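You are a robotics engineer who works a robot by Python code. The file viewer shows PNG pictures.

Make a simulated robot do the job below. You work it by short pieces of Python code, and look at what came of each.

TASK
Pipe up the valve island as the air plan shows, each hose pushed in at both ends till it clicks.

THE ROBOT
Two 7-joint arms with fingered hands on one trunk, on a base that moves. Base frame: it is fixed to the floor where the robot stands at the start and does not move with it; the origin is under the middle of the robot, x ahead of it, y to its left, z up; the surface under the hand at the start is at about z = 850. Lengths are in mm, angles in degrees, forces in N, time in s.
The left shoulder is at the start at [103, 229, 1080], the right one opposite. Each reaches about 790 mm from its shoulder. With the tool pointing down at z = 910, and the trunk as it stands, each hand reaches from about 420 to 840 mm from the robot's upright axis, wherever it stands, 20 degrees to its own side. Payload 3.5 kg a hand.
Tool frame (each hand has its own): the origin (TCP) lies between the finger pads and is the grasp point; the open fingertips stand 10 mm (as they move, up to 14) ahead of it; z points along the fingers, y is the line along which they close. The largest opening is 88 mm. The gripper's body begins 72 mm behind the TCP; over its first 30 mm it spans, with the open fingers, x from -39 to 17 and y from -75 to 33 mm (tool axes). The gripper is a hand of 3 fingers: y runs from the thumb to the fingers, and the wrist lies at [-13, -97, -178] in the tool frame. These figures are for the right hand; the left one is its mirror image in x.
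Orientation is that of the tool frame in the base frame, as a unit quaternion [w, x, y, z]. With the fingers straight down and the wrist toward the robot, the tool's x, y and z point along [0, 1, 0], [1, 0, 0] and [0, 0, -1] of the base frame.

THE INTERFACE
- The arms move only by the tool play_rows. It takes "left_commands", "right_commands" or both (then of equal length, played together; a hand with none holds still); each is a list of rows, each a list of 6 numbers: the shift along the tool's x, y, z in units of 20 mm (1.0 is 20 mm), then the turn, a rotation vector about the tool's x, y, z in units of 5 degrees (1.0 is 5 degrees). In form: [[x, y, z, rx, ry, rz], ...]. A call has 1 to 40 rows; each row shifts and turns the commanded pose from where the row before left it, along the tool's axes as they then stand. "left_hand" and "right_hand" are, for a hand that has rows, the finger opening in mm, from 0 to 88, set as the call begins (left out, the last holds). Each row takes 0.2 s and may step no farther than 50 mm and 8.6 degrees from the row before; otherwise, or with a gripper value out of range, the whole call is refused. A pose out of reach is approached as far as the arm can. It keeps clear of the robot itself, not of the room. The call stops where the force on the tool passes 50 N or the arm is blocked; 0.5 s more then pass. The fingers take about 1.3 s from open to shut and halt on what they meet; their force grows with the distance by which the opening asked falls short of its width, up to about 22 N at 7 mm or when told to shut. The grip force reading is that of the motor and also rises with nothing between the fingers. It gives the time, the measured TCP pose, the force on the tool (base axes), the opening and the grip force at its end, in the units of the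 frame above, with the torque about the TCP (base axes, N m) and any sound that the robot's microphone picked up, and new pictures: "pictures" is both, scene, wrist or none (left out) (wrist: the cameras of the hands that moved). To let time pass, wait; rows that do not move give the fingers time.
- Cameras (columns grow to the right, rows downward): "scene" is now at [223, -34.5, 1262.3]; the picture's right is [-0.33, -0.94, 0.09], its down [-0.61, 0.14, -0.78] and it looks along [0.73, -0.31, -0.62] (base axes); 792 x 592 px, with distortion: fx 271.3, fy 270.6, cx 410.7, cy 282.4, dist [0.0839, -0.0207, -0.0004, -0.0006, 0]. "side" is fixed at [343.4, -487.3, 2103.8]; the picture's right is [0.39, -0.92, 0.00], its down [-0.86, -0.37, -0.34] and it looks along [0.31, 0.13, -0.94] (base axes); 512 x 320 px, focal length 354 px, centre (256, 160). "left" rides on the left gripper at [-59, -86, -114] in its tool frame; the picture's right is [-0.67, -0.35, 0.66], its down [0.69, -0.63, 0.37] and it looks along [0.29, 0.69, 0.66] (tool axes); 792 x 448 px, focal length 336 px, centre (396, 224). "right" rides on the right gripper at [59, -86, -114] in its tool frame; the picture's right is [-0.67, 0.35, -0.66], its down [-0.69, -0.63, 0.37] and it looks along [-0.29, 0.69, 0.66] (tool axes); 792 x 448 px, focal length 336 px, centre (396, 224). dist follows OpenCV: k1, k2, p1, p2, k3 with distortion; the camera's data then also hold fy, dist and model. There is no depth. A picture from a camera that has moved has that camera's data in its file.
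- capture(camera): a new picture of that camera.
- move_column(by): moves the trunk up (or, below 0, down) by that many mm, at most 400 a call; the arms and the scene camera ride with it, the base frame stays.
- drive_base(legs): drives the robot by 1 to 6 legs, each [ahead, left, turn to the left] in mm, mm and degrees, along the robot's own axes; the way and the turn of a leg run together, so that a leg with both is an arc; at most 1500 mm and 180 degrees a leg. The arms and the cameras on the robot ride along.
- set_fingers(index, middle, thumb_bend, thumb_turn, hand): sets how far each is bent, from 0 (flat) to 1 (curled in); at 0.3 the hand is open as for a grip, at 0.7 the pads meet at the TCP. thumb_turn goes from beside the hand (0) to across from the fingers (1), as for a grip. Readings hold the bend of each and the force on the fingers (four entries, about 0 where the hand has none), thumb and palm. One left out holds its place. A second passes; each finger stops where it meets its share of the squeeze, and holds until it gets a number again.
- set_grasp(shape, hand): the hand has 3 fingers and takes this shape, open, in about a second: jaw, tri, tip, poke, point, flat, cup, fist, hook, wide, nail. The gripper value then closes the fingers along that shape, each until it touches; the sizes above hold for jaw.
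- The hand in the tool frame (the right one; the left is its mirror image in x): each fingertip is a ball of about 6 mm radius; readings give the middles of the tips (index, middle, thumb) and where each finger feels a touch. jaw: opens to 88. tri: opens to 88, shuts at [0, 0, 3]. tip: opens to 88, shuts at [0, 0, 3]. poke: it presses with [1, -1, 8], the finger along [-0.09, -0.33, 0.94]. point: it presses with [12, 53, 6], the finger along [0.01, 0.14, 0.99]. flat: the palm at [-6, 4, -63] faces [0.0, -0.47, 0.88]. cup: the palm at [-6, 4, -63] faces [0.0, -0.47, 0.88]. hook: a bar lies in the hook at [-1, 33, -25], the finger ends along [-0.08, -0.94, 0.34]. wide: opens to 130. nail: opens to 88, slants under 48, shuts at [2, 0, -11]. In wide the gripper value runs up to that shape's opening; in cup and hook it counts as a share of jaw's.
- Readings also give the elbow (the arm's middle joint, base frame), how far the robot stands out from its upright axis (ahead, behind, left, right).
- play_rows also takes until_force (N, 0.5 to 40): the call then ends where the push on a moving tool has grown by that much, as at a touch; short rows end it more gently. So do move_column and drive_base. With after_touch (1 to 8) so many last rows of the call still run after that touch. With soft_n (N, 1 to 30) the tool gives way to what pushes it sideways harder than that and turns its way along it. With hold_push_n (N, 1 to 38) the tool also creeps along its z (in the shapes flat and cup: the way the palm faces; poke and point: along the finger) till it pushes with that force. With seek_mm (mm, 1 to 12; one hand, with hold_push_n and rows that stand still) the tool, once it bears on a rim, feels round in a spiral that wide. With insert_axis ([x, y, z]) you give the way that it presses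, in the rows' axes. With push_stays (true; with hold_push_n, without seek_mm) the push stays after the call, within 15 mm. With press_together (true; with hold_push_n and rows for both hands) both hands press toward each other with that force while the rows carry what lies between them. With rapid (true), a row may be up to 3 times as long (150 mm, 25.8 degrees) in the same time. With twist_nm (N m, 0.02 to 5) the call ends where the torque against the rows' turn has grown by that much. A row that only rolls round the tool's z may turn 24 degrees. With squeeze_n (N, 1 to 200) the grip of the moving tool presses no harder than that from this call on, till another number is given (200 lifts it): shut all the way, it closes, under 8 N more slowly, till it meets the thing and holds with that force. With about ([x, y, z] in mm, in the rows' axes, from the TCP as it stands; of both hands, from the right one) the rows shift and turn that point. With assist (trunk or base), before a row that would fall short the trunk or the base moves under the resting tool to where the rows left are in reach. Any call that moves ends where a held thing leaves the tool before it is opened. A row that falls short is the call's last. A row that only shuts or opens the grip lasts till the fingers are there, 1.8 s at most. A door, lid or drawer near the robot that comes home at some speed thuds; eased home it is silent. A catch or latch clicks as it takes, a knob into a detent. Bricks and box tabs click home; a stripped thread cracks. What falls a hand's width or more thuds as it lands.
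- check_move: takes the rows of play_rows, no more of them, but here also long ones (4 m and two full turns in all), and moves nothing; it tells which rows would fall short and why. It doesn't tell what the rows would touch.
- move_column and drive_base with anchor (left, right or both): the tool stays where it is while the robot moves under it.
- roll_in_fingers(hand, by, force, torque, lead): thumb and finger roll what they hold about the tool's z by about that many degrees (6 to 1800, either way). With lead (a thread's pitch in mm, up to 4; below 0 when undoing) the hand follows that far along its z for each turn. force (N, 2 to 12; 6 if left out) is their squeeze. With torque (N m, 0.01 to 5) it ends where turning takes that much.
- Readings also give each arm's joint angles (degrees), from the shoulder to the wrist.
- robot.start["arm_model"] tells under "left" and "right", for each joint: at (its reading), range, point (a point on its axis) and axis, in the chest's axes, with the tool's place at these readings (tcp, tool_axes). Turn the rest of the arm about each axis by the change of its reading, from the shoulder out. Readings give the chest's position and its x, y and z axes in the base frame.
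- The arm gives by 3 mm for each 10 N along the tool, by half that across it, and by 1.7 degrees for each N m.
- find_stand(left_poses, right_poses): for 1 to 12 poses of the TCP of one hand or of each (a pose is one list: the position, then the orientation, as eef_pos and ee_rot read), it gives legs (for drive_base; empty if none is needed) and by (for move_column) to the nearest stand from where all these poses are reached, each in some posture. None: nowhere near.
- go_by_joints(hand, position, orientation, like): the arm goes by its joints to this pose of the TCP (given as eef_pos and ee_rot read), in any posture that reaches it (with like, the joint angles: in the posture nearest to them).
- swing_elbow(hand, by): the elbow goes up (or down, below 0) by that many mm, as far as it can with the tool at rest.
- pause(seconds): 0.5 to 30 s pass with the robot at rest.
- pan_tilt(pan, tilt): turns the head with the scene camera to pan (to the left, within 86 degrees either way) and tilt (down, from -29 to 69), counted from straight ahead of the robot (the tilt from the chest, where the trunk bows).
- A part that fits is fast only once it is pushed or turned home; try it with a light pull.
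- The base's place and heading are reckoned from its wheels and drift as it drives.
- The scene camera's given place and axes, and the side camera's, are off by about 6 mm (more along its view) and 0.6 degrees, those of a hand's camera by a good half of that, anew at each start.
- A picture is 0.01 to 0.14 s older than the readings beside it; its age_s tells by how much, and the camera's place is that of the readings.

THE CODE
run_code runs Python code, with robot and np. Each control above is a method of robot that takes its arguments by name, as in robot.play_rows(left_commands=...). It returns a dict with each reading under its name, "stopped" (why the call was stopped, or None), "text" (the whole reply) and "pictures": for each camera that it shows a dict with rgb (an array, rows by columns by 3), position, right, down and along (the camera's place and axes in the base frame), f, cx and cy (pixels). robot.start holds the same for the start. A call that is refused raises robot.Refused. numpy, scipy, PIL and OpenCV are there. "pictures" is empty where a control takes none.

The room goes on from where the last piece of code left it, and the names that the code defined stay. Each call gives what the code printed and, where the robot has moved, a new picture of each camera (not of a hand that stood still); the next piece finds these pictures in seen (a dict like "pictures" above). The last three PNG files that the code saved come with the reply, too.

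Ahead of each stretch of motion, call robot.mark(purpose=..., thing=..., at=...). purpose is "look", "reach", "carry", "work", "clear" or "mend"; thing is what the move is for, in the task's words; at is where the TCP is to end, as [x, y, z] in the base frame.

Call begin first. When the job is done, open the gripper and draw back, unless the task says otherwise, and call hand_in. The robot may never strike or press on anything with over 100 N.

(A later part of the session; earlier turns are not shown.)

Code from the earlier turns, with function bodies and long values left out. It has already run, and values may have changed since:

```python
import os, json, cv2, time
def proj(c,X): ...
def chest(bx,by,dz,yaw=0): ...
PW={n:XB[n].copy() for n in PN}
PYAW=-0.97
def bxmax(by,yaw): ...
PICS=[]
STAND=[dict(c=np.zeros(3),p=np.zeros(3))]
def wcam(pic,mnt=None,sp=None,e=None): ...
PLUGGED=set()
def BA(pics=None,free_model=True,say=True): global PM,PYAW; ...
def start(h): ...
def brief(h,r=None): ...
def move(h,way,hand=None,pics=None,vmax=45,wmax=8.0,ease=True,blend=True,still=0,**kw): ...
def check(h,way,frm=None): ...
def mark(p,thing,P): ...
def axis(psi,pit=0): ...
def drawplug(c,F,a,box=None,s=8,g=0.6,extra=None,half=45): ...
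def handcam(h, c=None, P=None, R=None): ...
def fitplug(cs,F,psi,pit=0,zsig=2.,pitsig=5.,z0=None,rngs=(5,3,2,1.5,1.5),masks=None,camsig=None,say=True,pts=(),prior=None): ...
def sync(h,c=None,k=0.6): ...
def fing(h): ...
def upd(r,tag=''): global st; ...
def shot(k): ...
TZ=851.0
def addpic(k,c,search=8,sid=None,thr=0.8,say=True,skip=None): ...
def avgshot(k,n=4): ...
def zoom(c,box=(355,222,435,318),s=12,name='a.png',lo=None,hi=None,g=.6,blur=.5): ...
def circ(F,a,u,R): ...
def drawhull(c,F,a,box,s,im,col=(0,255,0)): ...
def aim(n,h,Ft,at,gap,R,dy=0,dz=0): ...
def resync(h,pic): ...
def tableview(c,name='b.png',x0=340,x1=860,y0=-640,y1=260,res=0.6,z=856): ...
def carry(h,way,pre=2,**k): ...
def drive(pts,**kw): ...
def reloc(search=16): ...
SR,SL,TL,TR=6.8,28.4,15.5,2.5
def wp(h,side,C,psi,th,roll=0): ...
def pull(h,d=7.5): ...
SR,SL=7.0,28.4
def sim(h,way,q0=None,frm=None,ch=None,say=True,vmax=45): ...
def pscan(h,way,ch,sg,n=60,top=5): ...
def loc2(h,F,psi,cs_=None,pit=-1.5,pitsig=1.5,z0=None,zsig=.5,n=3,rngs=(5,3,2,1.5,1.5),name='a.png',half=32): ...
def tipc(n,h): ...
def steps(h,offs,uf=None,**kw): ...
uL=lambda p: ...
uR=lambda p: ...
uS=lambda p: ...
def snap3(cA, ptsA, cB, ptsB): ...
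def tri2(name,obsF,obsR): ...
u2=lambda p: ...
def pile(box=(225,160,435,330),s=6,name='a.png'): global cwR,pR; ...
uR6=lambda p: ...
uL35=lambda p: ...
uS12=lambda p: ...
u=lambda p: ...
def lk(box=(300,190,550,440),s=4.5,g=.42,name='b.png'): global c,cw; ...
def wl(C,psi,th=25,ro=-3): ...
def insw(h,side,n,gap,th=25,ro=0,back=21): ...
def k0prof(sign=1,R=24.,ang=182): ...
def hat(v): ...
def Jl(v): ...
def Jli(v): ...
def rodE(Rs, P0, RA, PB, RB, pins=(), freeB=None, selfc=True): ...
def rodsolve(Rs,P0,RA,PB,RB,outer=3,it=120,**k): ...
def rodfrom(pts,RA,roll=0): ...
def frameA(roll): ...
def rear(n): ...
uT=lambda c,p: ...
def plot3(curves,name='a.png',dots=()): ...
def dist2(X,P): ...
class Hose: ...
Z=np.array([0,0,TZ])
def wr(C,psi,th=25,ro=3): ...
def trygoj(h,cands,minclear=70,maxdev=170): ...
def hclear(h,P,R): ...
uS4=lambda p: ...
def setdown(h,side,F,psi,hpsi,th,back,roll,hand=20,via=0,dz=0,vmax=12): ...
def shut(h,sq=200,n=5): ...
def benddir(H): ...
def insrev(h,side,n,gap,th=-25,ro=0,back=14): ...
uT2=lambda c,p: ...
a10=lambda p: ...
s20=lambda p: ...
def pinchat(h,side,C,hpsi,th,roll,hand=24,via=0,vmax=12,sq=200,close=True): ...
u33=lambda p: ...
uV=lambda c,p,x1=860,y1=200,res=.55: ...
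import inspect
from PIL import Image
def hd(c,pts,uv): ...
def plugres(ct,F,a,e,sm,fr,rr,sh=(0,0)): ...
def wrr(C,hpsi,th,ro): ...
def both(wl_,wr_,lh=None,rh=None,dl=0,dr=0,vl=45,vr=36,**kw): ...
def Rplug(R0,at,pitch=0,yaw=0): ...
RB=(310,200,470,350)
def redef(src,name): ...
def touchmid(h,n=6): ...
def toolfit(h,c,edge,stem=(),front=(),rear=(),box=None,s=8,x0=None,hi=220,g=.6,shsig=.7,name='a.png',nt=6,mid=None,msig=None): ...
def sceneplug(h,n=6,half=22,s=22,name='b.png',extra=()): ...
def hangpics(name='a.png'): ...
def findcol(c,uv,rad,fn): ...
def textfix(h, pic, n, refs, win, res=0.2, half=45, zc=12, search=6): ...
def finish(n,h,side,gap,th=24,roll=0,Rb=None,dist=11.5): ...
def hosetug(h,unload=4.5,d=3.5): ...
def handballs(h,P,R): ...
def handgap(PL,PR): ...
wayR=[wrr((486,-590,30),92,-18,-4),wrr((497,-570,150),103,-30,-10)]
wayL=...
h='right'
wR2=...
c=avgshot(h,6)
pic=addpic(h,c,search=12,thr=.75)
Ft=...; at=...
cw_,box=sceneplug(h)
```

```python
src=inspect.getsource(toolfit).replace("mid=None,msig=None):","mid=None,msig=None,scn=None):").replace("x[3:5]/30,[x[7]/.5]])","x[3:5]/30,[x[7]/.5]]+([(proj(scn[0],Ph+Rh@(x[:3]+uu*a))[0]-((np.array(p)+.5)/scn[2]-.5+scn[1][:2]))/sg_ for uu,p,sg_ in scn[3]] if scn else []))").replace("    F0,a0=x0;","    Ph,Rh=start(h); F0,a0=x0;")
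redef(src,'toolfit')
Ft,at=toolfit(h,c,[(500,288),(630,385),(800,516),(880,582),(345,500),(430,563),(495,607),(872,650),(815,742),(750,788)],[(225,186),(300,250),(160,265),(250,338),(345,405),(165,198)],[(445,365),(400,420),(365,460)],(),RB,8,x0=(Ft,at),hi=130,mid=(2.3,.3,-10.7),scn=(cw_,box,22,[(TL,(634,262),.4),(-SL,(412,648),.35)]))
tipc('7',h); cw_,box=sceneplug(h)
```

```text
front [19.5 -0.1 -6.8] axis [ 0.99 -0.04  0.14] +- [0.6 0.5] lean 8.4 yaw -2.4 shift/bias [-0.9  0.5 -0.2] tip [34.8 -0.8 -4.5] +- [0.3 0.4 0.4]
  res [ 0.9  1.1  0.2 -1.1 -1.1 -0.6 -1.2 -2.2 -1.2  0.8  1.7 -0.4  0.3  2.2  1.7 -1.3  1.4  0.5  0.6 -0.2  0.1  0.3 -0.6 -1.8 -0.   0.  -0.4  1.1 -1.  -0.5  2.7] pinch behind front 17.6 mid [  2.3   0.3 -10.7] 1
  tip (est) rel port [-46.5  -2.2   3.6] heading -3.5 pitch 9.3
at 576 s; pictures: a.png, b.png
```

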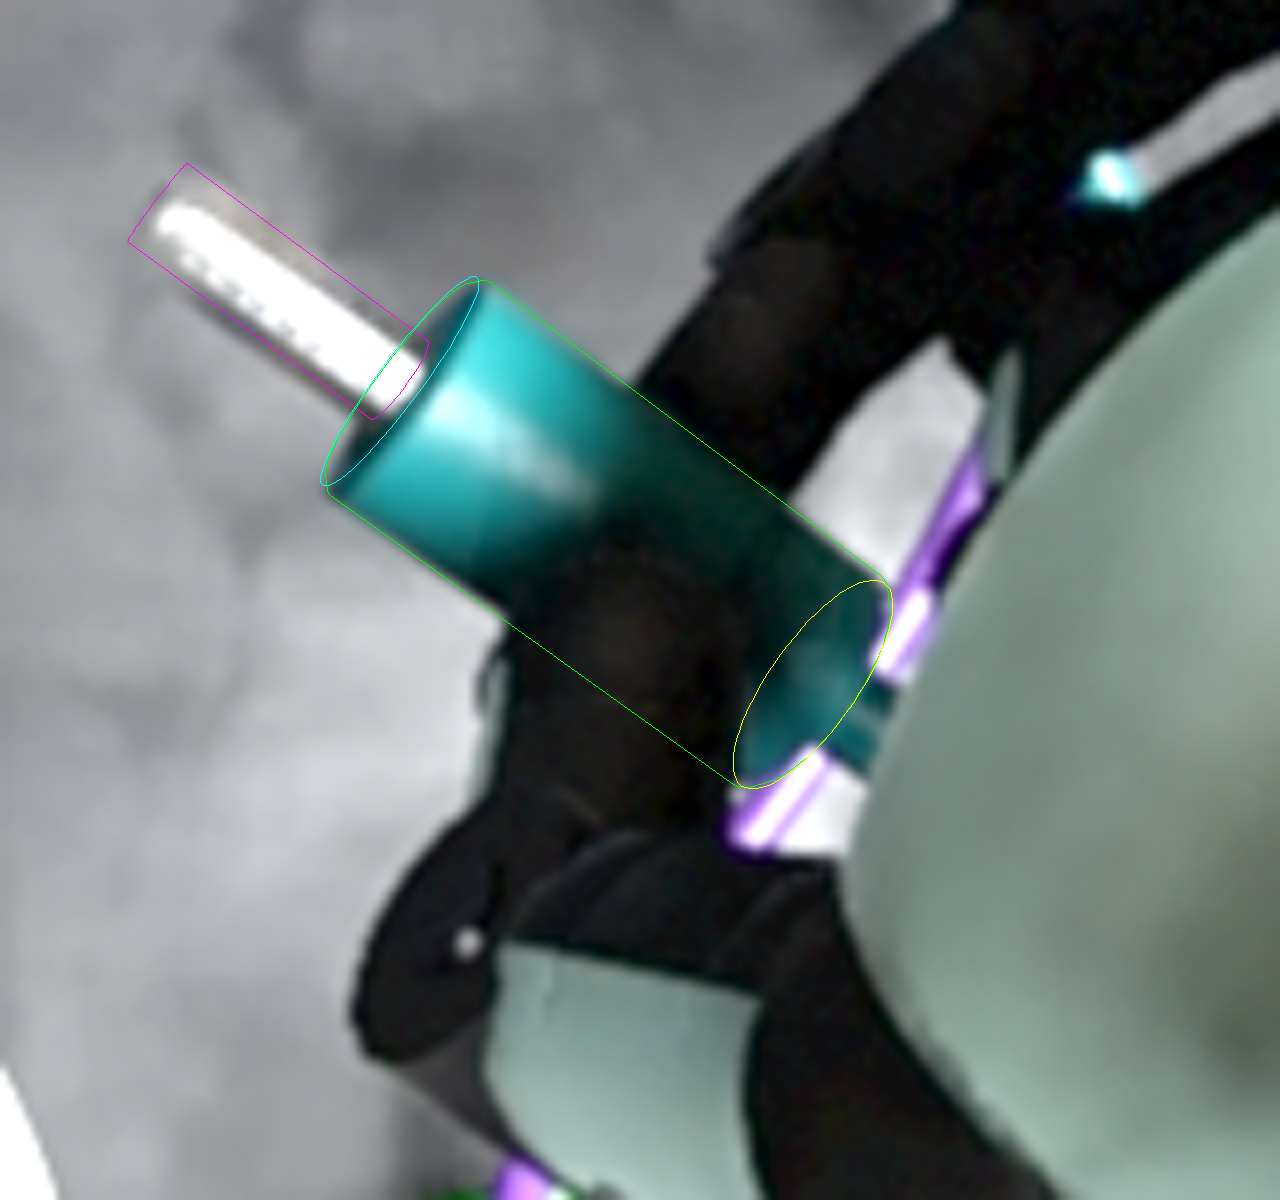

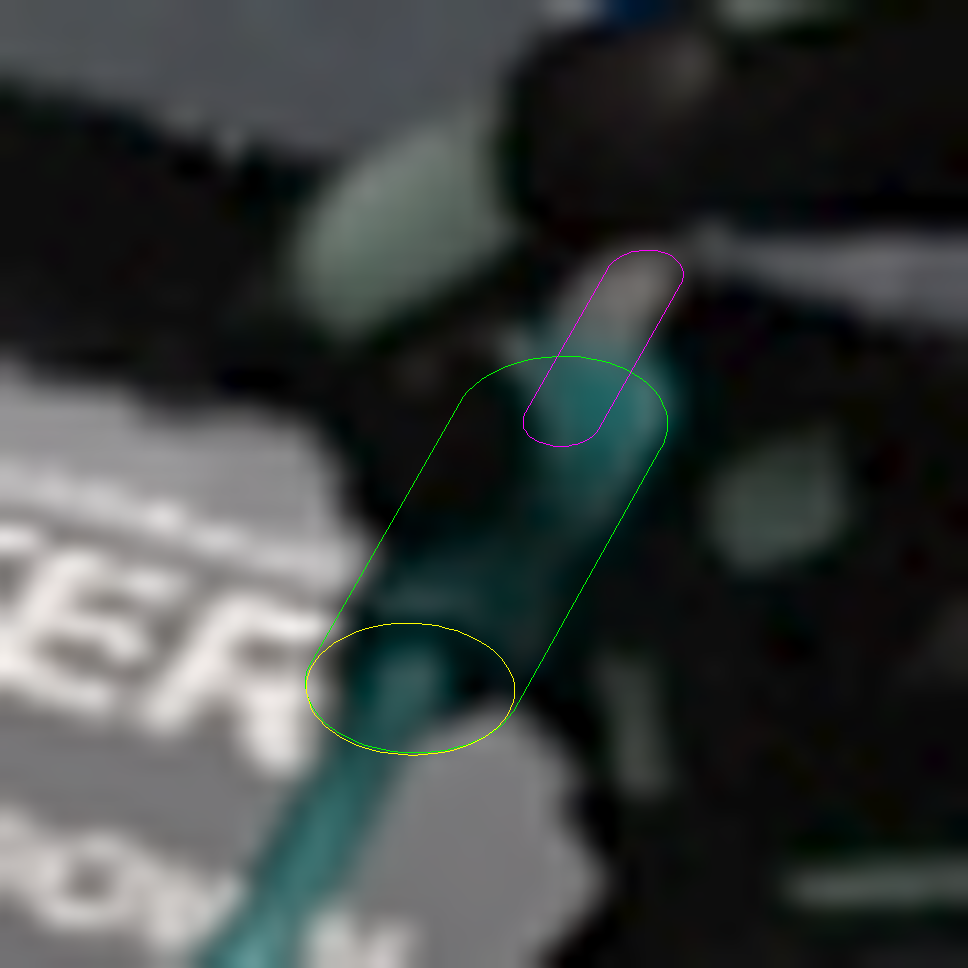

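```python
P,R=start(h); R3=Rplug(R,at,4.5,0)
tgt=aim('7',h,Ft,at,5,R3,dz=-1.); mark('work','teal hose into port 7',aim('7',h,Ft,at,-15,R3)[0]); print(hclear(h,*aim('7',h,Ft,at,-17,R3)))
r=move(h,[tgt],vmax=20); sync(h,shot(h),.35); tipc('7',h); fing(h)
cw_,box=sceneplug(h,half=20,s=24)
c=avgshot(h,4); cw=handcam(h,c,*start(h)); im=drawhull(handcam(h,c,np.zeros(3),np.eye(3)),Ft,at,(290,190,450,340),8,zoom(c,(290,190,450,340),8,None,hi=150,g=.6))
for rr in (3.5,11): cv2.polylines(im,[((proj(cw,circ(PW['7'],axis(PYAW),0,rr))-[290,190]+.5)*8).astype(np.int32)],True,(255,0,0),1)
Image.fromarray(im).save('a.png')
```

```text
[31. 38. 33. 24. 17. 13. 11. 79.]
right t=577.5 P=[ 784.9 -369.3 1017.7] F=[-0.9  0.6  0.2] M=[0.02 0.01 0.02] w=8.4 g=21.7 q=[ 100   27  -90   55 -111   92  -62] el=[ 515. -571. 1251.] err=[-1.5 -0.6  1. ] 0.3deg
   right_touch : [[2.2, 7.6, -9.2], None, [2.6, -5.4, -10.8]]
   right joints allow a turn about the tool's z of : [20.0, -200.0]
  tip (est) rel port [-5.2 -0.4 -0.7] heading -0.0 pitch 4.5
  tips [[2.9, 9.3, -11.3], [-7.1, -3.8, -49.2], [1.7, -9.0, -13.1]] ff [19.1, 0.0, 0.0, 0.0, 17.8, 0.0] touch [[2.2, 7.6, -9.2], None, [2.6, -5.4, -10.8]]
at 579 s; pictures: scene, right, side, b.png, a.png
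```

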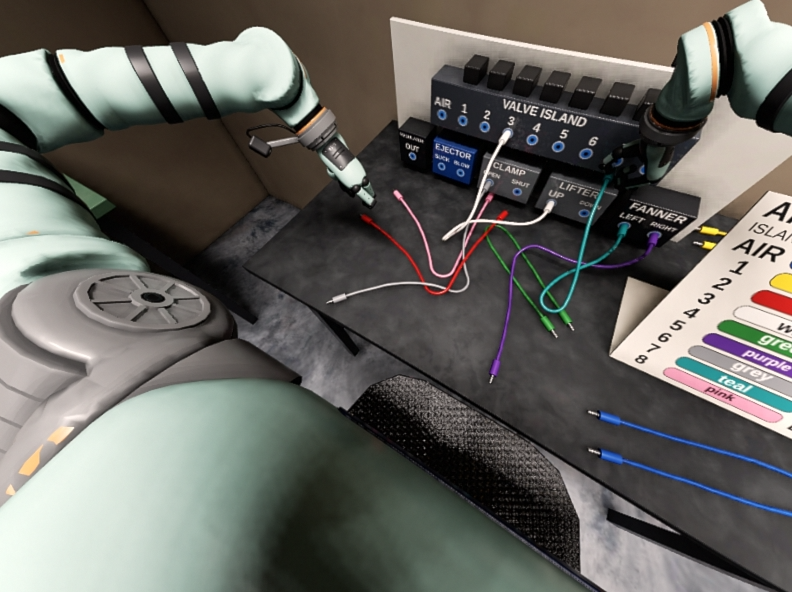

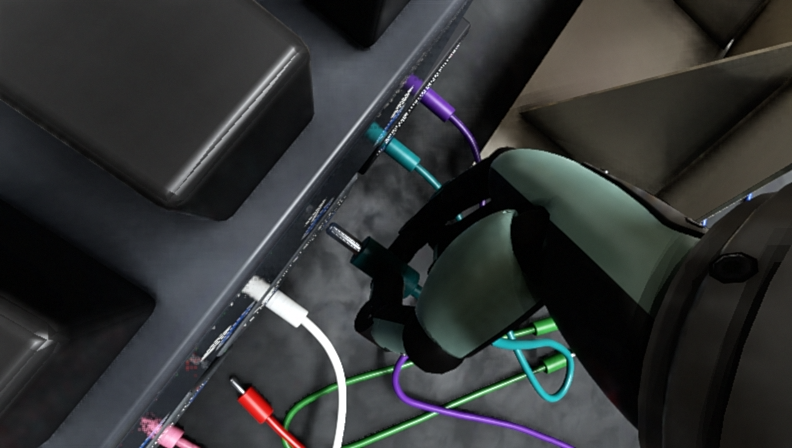

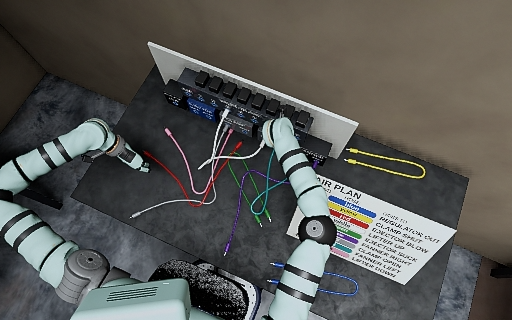

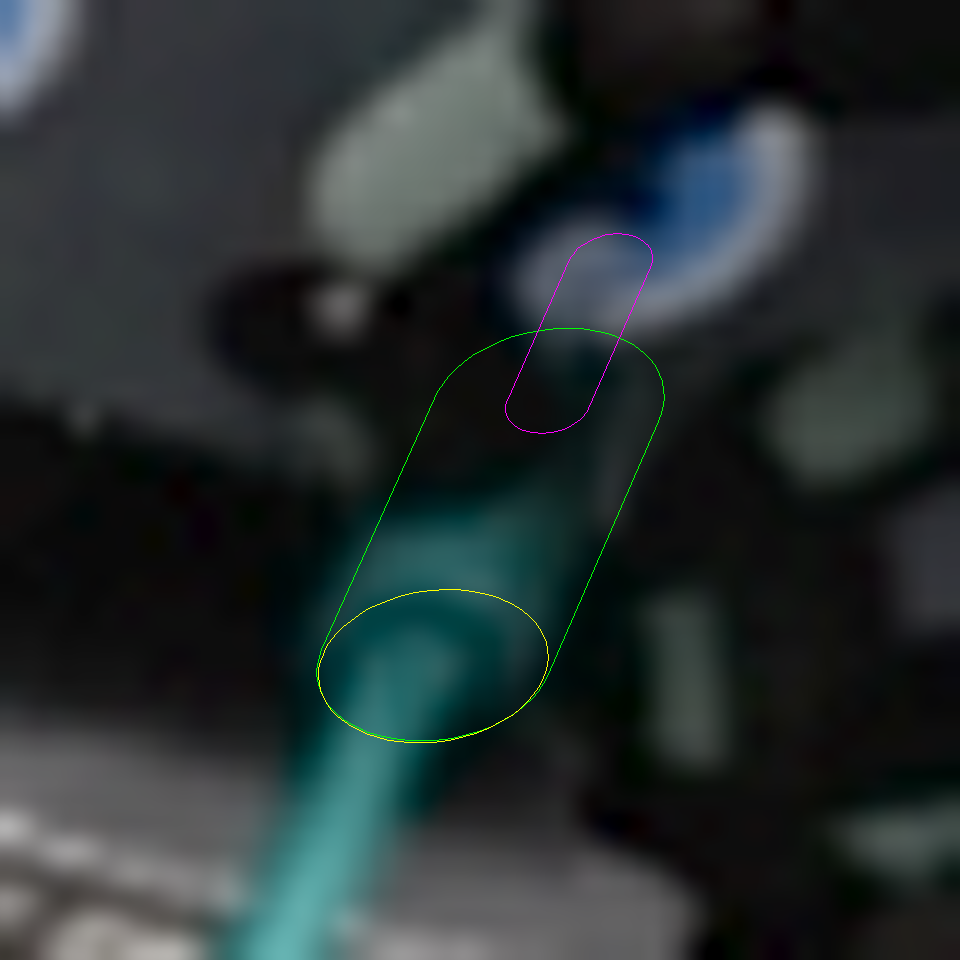

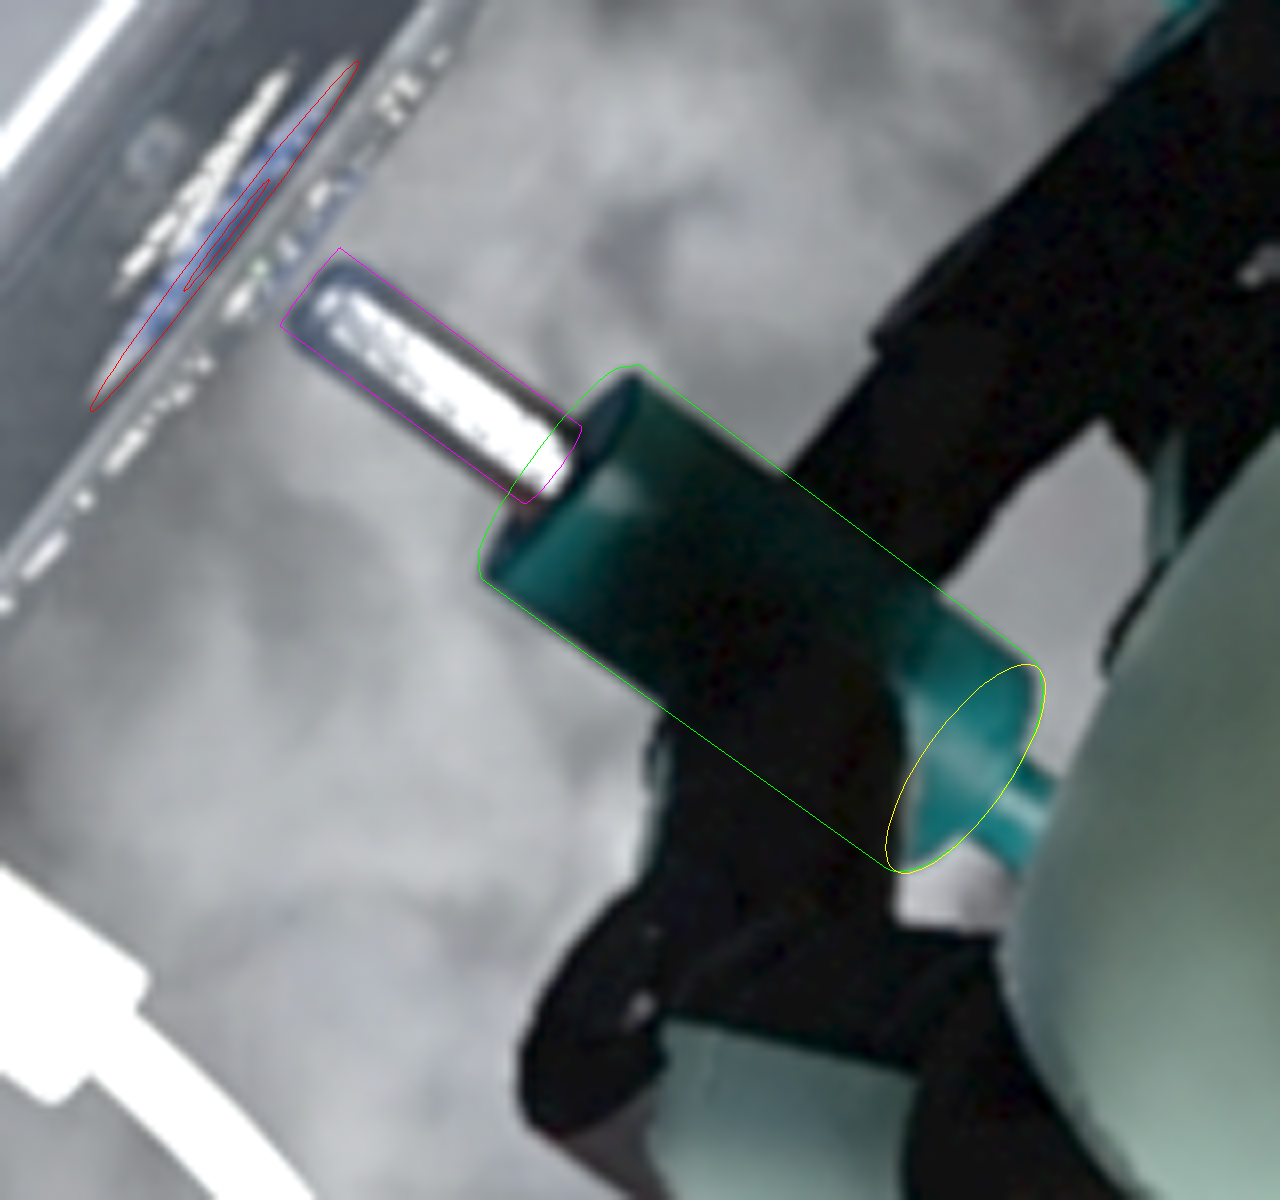

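```python
r=steps(h,[(2.5,0,0),(4.5,0,0),(6.5,0,.1),(8.5,0,.3),(10.5,0,.6),(12.5,0,.9)],uf=4.5)
P,R=sync(h,shot(h),.5); d=tipc('7',h)
if d[0]>3.5:
    rem=15.5-d[0]+2.6; k=int(np.ceil(rem/2.2)); dz=2.4-d[2]
    r=steps(h,[(rem*i/k,0,dz*min(1,1.3*i/k)) for i in range(1,k+1)],uf=19); sync(h,shot(h),.5); tipc('7',h)
```

```text
right t=581.1 P=[ 796.6 -369.7 1018.2] F=[-2.6 -2.1  0.1] M=[ 0.01 -0.03 -0.01] w=7.8 g=21.7 q=[ 100   25  -90   49 -111   92  -65] el=[ 513. -562. 1247.] err=[-2.1 -0.4  0.3] 0.3deg
  STOPPED: stopped in row 6 (right hand): the force on the tool changed by as much as was asked; the commanded pose now lies on the row's line, as far along as the tool got
   right_touch : [[2.1, 7.2, -9.1], None, [0.7, -4.2, -10.5]]
   right joints allow a turn about the tool's z of : [10.0, -190.0]
   stopped in row 6 (right hand) : the force on the tool changed by as much as was asked; the commanded pose now lies on the row's line, as far along as the tool got
  tips [[2.6, 9.1, -10.1], [-6.5, -2.2, -50.1], [1.7, -9.0, -13.1]] ff [20.4, 0.0, 0.0, 0.0, 18.9, 0.1] touch [[2.1, 7.2, -9.1], None, [0.7, -4.2, -10.5]]
  tip (est) rel port [ 6.1 -0.5  0.4] heading -0.1 pitch 4.7
right t=582.8 P=[ 805.4 -369.7 1021.6] F=[-11.8  -2.7  -0.6] M=[ 0.03 -0.07 -0.1 ] w=7.7 g=22.1 q=[ 100   22  -90   42 -110   93  -70] el=[ 516. -542. 1240.] err=[-4.1 -0.1  1.6] 0.4deg
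   right_touch : [[1.1, 6.9, -8.2], None, [0.2, -5.6, -9.6]]
   right joints allow a turn about the tool's z of : [10.0, -180.0]
  tips [[1.6, 10.9, -9.9], [-6.5, -2.2, -50.1], [1.0, -8.8, -12.0]] ff [19.9, 0.0, 0.0, 0.0, 17.9, 0.1] touch [[1.1, 6.9, -8.2], None, [0.2, -5.6, -9.6]]
  tip (est) rel port [16.3 -0.7  3. ] heading -0.2 pitch 4.7
at 583 s; pictures: scene, right, side
```

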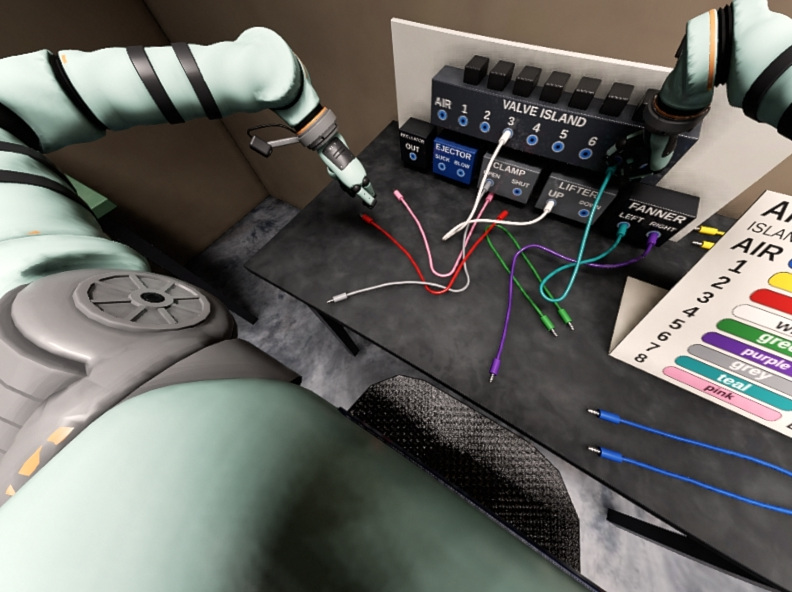

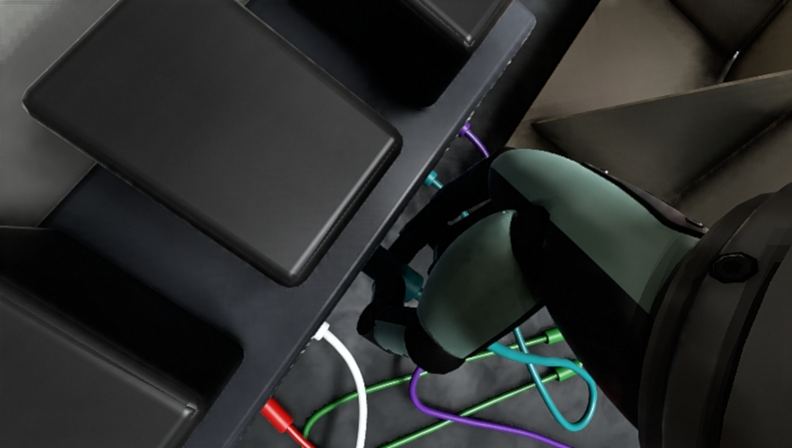

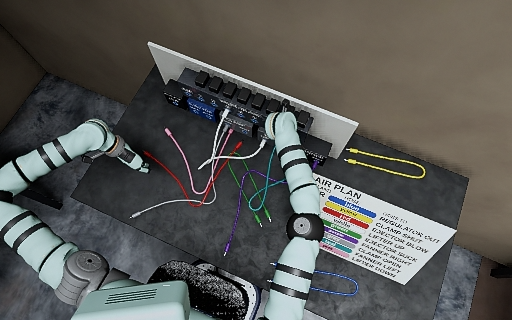

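```python
r=steps(h,[(1.5,0,-.2),(3,0,-.4),(4.3,0,-.5)],uf=12)
```

```text
right t=583.9 P=[ 810.2 -370.8 1022.2] F=[-12.4  -3.5   1.4] M=[ 0.   -0.11 -0.1 ] w=8.0 g=22.0 q=[ 100   20  -90   38 -109   93  -72] el=[ 512. -537. 1239.] err=[-1.7 -1.   2.1] 0.3deg
   right_touch : [[1.0, 6.5, -7.8], None, [0.0, -4.4, -10.3]]
   right joints allow a turn about the tool's z of : [0.0, -180.0]
   heard : snap
  tips [[1.6, 10.9, -9.9], [-6.5, -2.2, -50.1], [0.6, -8.6, -13.3]] ff [20.4, 0.1, 0.1, 0.1, 18.3, 0.1] touch [[1.0, 6.5, -7.8], None, [0.0, -4.4, -10.3]]
at 584 s; pictures: scene, right, side
```

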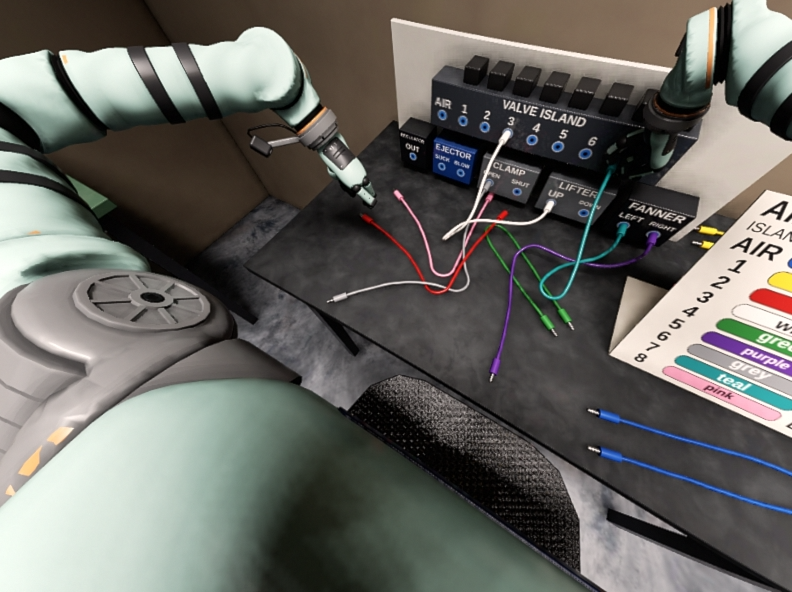

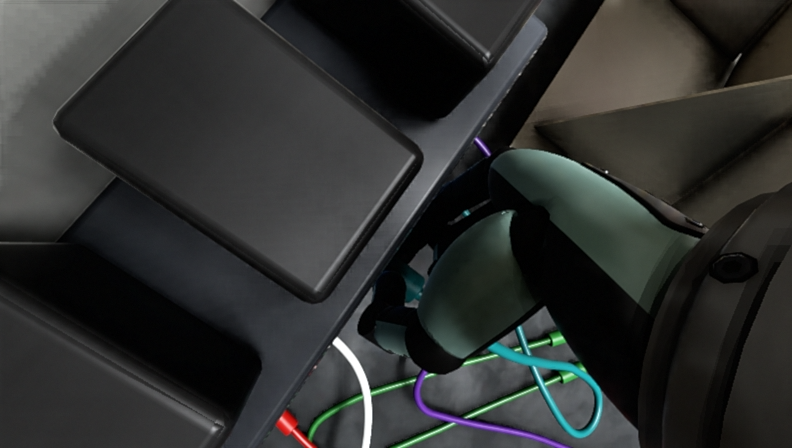

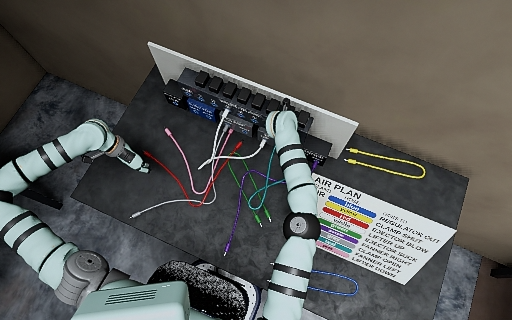

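```python
r=pull(h,8)
cs=avgshot('scene',4); cwS=wcam(addpic('scene',cs,say=False)); tableview(cwS,'a.png',330,860,-480,260,.55,TZ+4)
```

```text
right t=585.0 P=[ 806.2 -369.5 1020. ] F=[ 3.1 -1.5  1.7] M=[-0.02 -0.06  0.06] w=8.1 g=22.3 q=[ 100   23  -90   44 -110   93  -69] el=[ 515. -552. 1245.] err=[ 2.2  0.1 -0.1] 0.2deg
   right_touch : [[0.7, 7.0, -7.8], None, [2.8, -5.7, -10.4]]
   right joints allow a turn about the tool's z of : [10.0, -190.0]
  tips [[2.4, 9.9, -10.1], [-6.5, -2.2, -50.1], [3.6, -9.0, -12.2]] ff [19.7, 0.0, 0.0, 0.0, 19.8, 0.0] touch [[0.7, 7.0, -7.8], None, [2.8, -5.7, -10.4]]
at 585 s; pictures: scene, side, a.png
```

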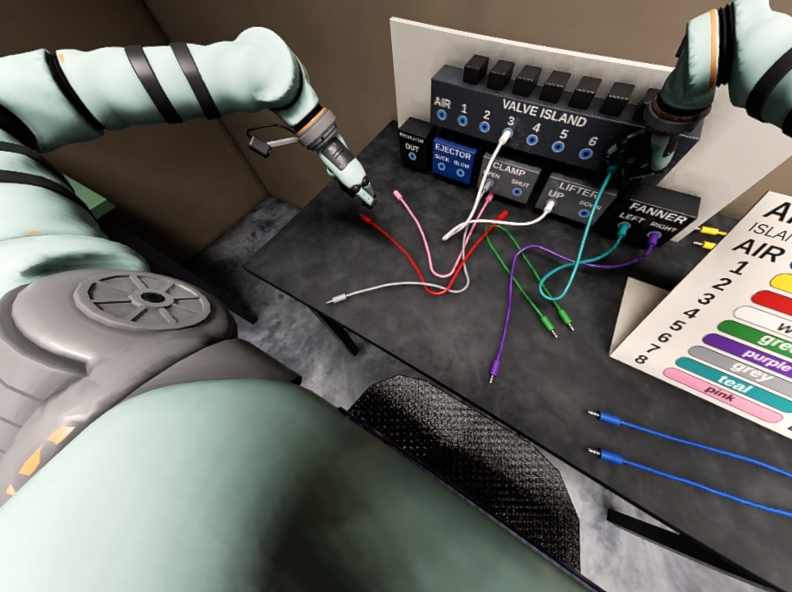

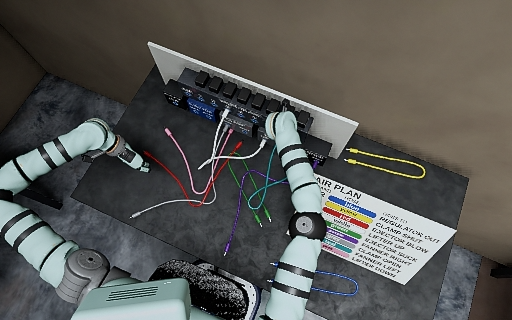

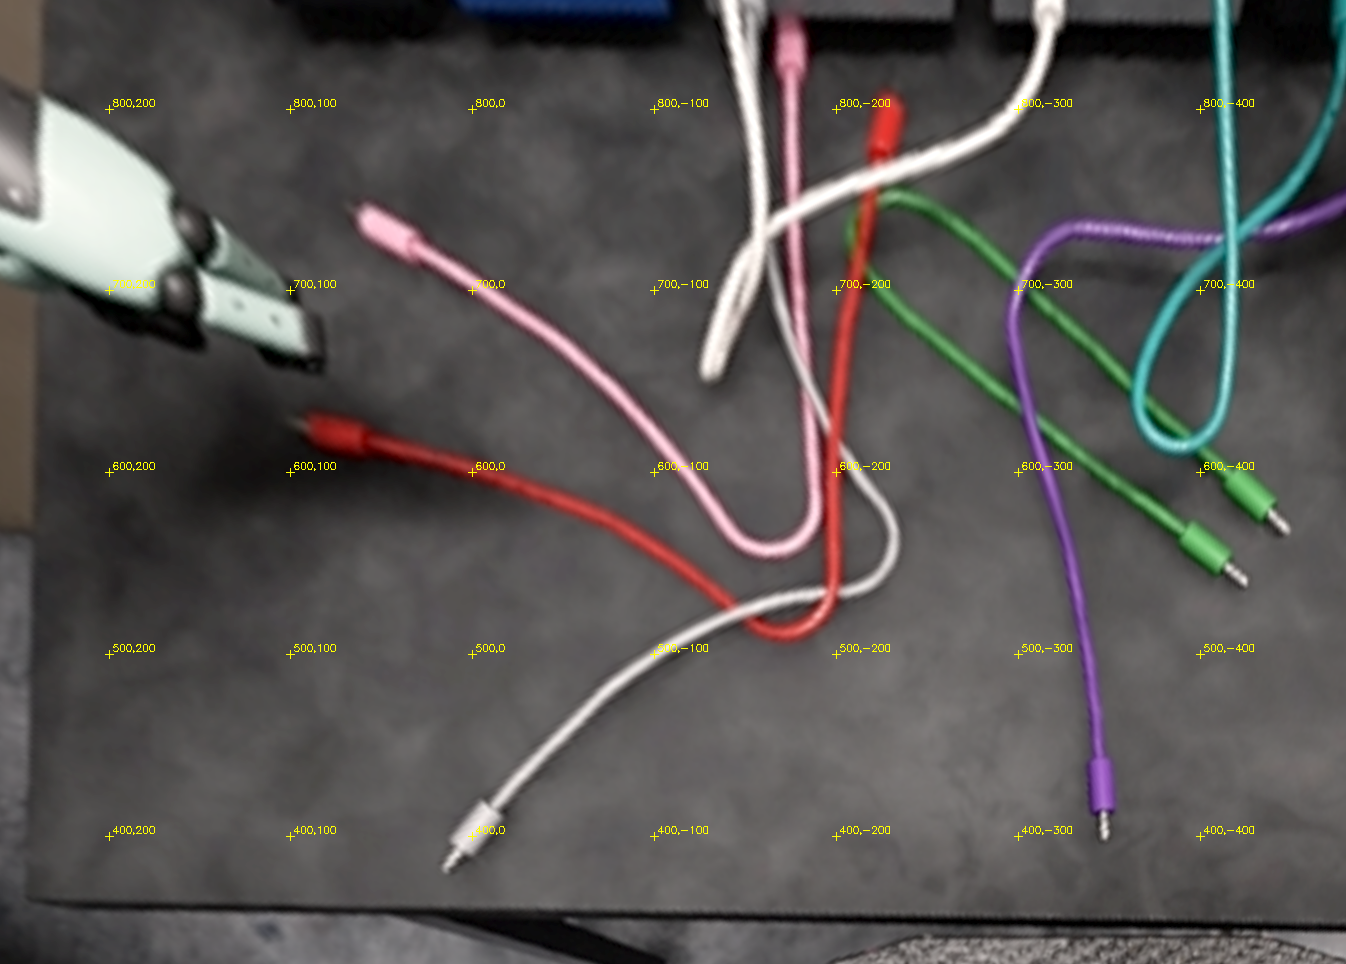

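```python
PLUGGED.add('7')
Fg,pg,pit=fitplug([cwS],np.array([393,5,TZ+7.]),140,0,zsig=.5,pitsig=1.5)
Image.fromarray(drawplug(cwS,Fg,axis(pg,pit),half=32)).save('a.png')
C=Fg-17*axis(pg)-Z; C[2]=8
def gway(hh,side,off,th,ro):
    W=lambda C_,ps,t,r_: wp(hh,side,np.array(C_,float)+Z,ps+off,t,r_)
    sg=1 if off==0 else -1
    return [W(C+[0,0,50],pg,th,0),W(C,pg,th,0),W([450,70,90],120,th,0),W([470,-20,250],85,th+15*sg,ro*.3),W([560,-200,290],30,th+15*sg,ro),W([700,-320,210],0,th+8*sg,ro),wp(hh,side,PW['6']+[-13,0,0],PYAW+off,th,ro)]
for by in (-330,-230,-130,-30):
    ch=chest(bxmax(by,0),by,130,0)
    print(by,'L fwd',pscan('left',gway('left',-1,0,20,25),ch,-1)[::2],'L rev',pscan('left',gway('left',-1,-180,-18,35),ch,1)[::2],'R fwd',pscan('right',gway('right',1,0,20,-30),ch,1)[::2])
```

```text
plug [392.9   5.4 858. ] psi 141.8 pit 0.3 cam shifts [-0.  0.]
-330 L fwd (-999, None) L rev (np.float64(16.202877457252356), [31, 33, 18, 16, 23, 19]) R fwd (-999, None)
-230 L fwd (np.float64(-153.67562098473712), [-3, -127, -153, -148, 23, -152]) L rev (np.float64(-156.70873610595123), [26, 27, 22, 24, 37, -156]) R fwd (-999, None)
-130 L fwd (np.float64(-265.14662432740545), [3, -114, -106, 12, 16, -265]) L rev (np.float64(-201.13021648165238), [28, 28, 28, 38, 16, -201]) R fwd (np.float64(9.299168813923869), [15, 9, 24, 16, 21, 34])
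-30 L fwd (np.float64(-252.43611712762365), [3, 3, 14, 29, -138, -252]) L rev (np.float64(-294.3627604710235), [35, 34, 35, 22, -143, -294]) R fwd (np.float64(13.108203507516748), [34, 32, 26, 13, 18, 34])
at 585 s; pictures: a.png
```

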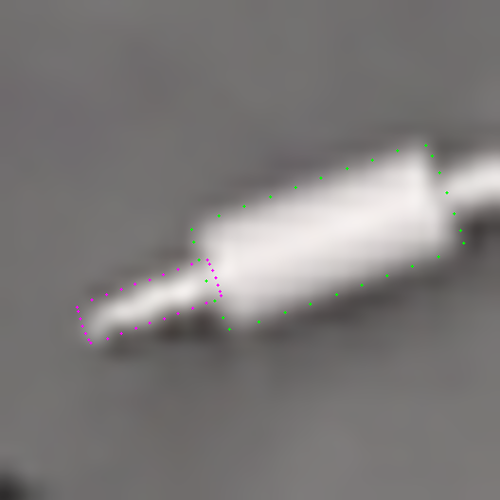

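```python
r=pull(h,2.2)
P,R=start('right')
wR=[(P+np.array([-8,0,0])-16*R[:,2],R),(P+np.array([-45,0,22])-32*R[:,2],R),wr([640,-385,280],168,6,-15),wr([530,-400,250],150,18,-5)]
print(check('right',wR)); q,_=sim('right',wR)
by=-50; ch=chest(bxmax(by,0),by,130,0); d=np.array([bxmax(by,0)-156,by+330,0]); print(d)
sim('right',[wr(C+[0,0,45],pg,30,0),wr(C,pg,30,0),wr([450,70,90],120,30,0),wr([480,-20,250],85,42,-10),wr([570,-200,290],30,42,-30),wr([700,-320,210],0,32,-30),insw('right',1,'6',-17,22,-30,17)],q0=q,frm=(wR[-1][0]+d,wR[-1][1]),ch=ch)
```

```text
right t=585.9 P=[ 805.6 -369.  1019.9] F=[ 6.8 -1.7  3.8] M=[-0.04  0.    0.08] w=8.1 g=22.3 q=[ 100   23  -90   44 -110   93  -68] el=[ 513. -551. 1243.] err=[ 3.8  0.6 -0.2] 0.3deg
   right_touch : [[0.8, 7.2, -8.4], None, [3.7, -6.3, -10.1]]
   right joints allow a turn about the tool's z of : [10.0, -190.0]
  tips [[2.4, 9.9, -10.1], [-6.5, -2.2, -50.1], [4.0, -10.0, -12.2]] ff [19.4, 0.0, 0.0, 0.1, 20.6, 0.1] touch [[0.8, 7.2, -8.4], None, [3.7, -6.3, -10.1]]
('every row is in reach', 8)
0 q [ 101   28  -90   53 -110   93  -65] minscore 33 lim 33 arm 97 hand 29 body 220
1 q [ 105   37  -89   71 -111   96  -57] minscore 43 lim 43 arm 110 hand 51 body 228
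2 q [ 122   32 -104   74 -100  124  -67] minscore 40 lim 40 arm 158 hand 63 body 173
3 q [ 123   37 -107   92  -81  122  -44] minscore 39 lim 39 arm 196 hand 118 body 174
[  6.06 280.     0.  ]
0 q [ 86  14 -91  90 -88 105  -9] minscore 37 lim 37 arm 183 hand 65 body 94
1 q [ 78  11 -89  84 -99 109 -12] minscore 34 lim 34 arm 136 hand 20 body 81
2 q [ 92   9 -89  76 -74  96   4] minscore 32 lim 32 arm 165 hand 48 body 97
3 q [ 72  37 -45 116 -94  92  50] minscore 28 lim 28 arm 165 hand 136 body 159
4 q [  56   45  -11  132 -149  133   63] minscore 12 lim 12 arm 150 hand 262 body 163
5 q [  65   68  -46  104 -130   91   94] minscore 16 lim 16 arm 160 hand 126 body 199
6 q [  89   52  -78   59 -106   79   82] minscore 39 lim 39 arm 127 hand 11 body 274
at 586 s; pictures: scene, side
```

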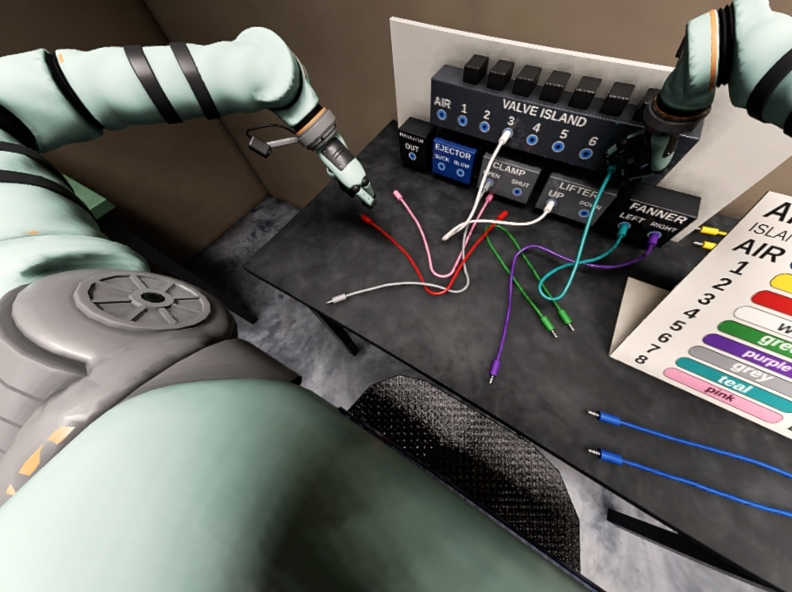

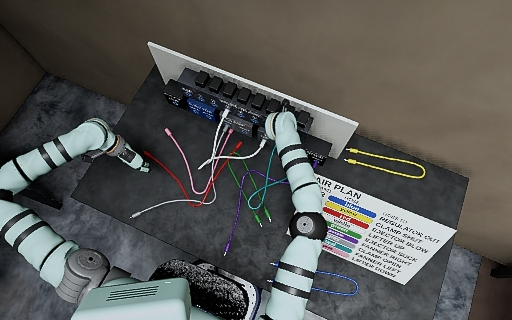

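```python
mark('clear','teal hose',wR[-1][0])
r=upd(robot.play_rows(right_commands=[[0]*6]*2,right_hand=24))
r=move('right',wR,vmax=36)
mark('reach','grey hose',wr(C,pg,30,0)[0])
r=drive([(160,-50,0)]); r=upd(robot.pan_tilt(pan=0,tilt=52)); cwS=reloc()
way=[wr(C+[20,-15,90],pg,28,0),wr(C+[0,0,34],pg,30,0)]; print(check('right',way))
r=move('right',way,hand=26,vmax=40)
h='right'; F2,p2,pit=loc2(h,Fg,pg,None); print(F2-Fg)
```

```text
right t=591.0 P=[ 525.5 -400.7 1090.6] F=[-0.2 -0.2  0.5] M=[-0.03  0.01  0.  ] w=24.7 g=0.0 q=[114  39 -94  93 -94 132 -44] el=[ 490. -607. 1332.] err=[-0.2 -2.9 -0.3] 0.5deg
   right joints allow a turn about the tool's z of : [180.0, -170.0]
legs [[6.6, 280.2, -0.2]]
scene 9 ports; offset [-0.  -0.7 -2.2] spread [0.  1.6 0.8] ncc 0.91 
rms 0.2 panel [ 827.05   -1.04 1027.82  902.8 ] +- [0. 0. 0. 0.] pitch -49.97 stand [ 8.62  4.22 -0.98] +- [1.17 1.85 0.16]
base [160.4 -49.2   0.2]
('every row is in reach', 7)
right t=597.7 P=[401.2  -3.2 884.1] F=[-0.4  0.9  0.7] M=[ 0.02 -0.03 -0.01] w=26.6 g=0.1 q=[ 84  13 -91  88 -91 106 -10] el=[ 511. -248. 1140.] err=[ 1.  -1.3 -0.1] 0.1deg
   right joints allow a turn about the tool's z of : [150.0, -130.0]
plug [394.9   3.6 858.2] psi 144.0 pit -2.5 cam shifts [ 0. -0.]
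[ 2.03 -1.76  0.19]
at 598 s; pictures: scene, right, left, side, a.png
```

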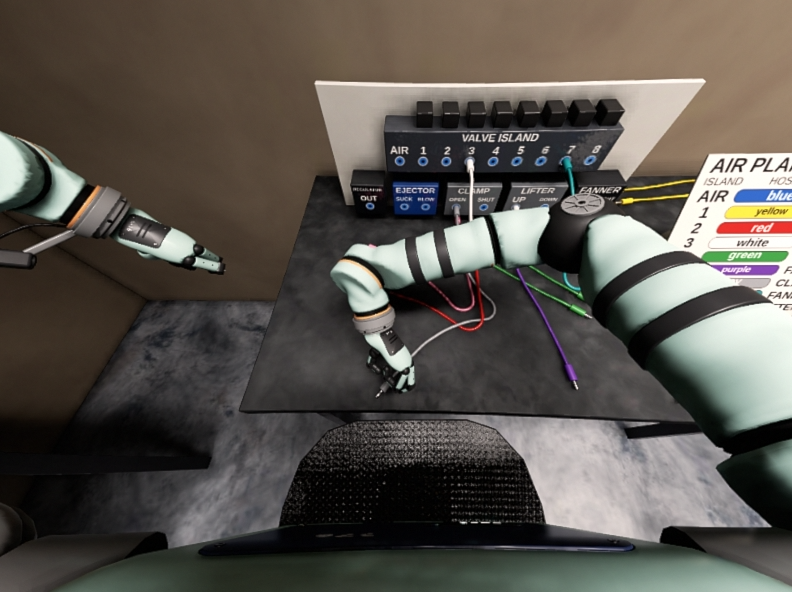

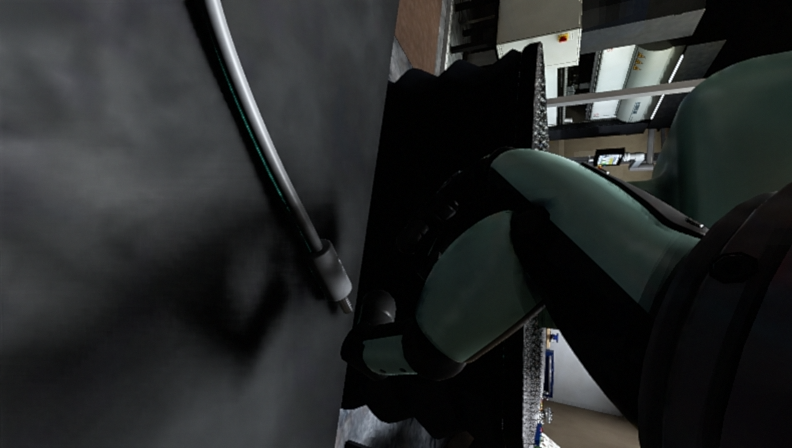

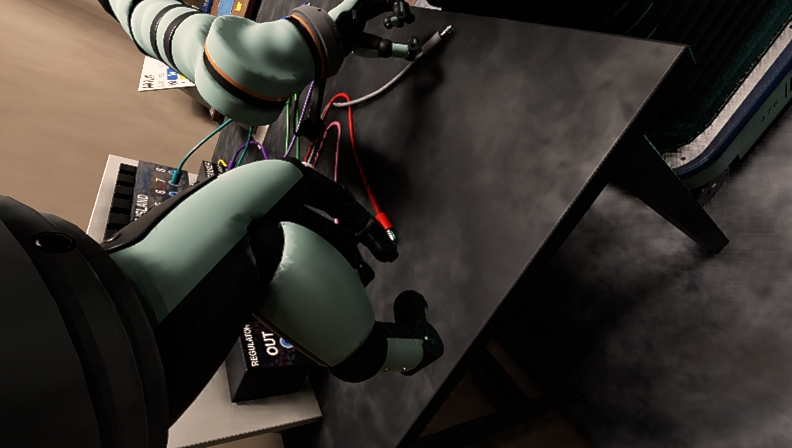

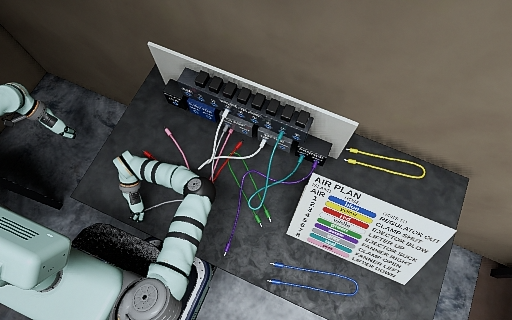

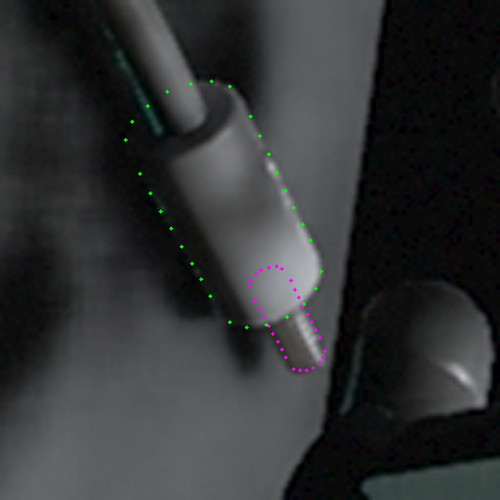

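```python
Fm=.65*F2+.35*Fg; pm=143; C=Fm-19*axis(pm); C[2]=TZ+7.7
r=pinchat(h,1,C,pm,30,0,hand=26,vmax=13)
```

```text
right t=599.1 P=[404.2  -4.2 849.9] F=[0.  0.5 0. ] M=[ 0.   -0.01 -0.01] w=26.6 g=0.0 q=[ 82  11 -95  83 -92 105 -14] el=[ 505. -242. 1124.] err=[ 1.  -0.2 -0. ] 0.1deg
   right joints allow a turn about the tool's z of : [180.0, -130.0]
PIN [410.   -7.3   7.6] off [-0.7  0.1  0.1] touch None
right t=601.3 P=[404.2  -4.2 850.3] F=[0.5 0.1 1.4] M=[ 0.02 -0.03 -0.01] w=7.7 g=9.6 q=[ 82  11 -94  83 -92 105 -14] el=[ 505. -242. 1124.] err=[ 0.4 -0.1  0.5] 0.1deg
   left_mean force : [-0.05, -0.07, -0.07]
   right_mean force : [-0.03, -0.05, 0.51]
   right_touch : [[1.0, 5.2, -7.1], None, [0.3, -8.2, -7.5]]
   right joints allow a turn about the tool's z of : [180.0, -130.0]
  tips [[3.0, 9.0, -9.4], [-7.4, -2.8, -48.0], [2.2, -14.1, -11.8]] ff [8.8, 0.1, 0.1, 0.0, 8.9, 0.1] touch [[1.0, 5.2, -7.1], None, [0.3, -8.2, -7.5]]
at 601 s; pictures: scene, right, side
```

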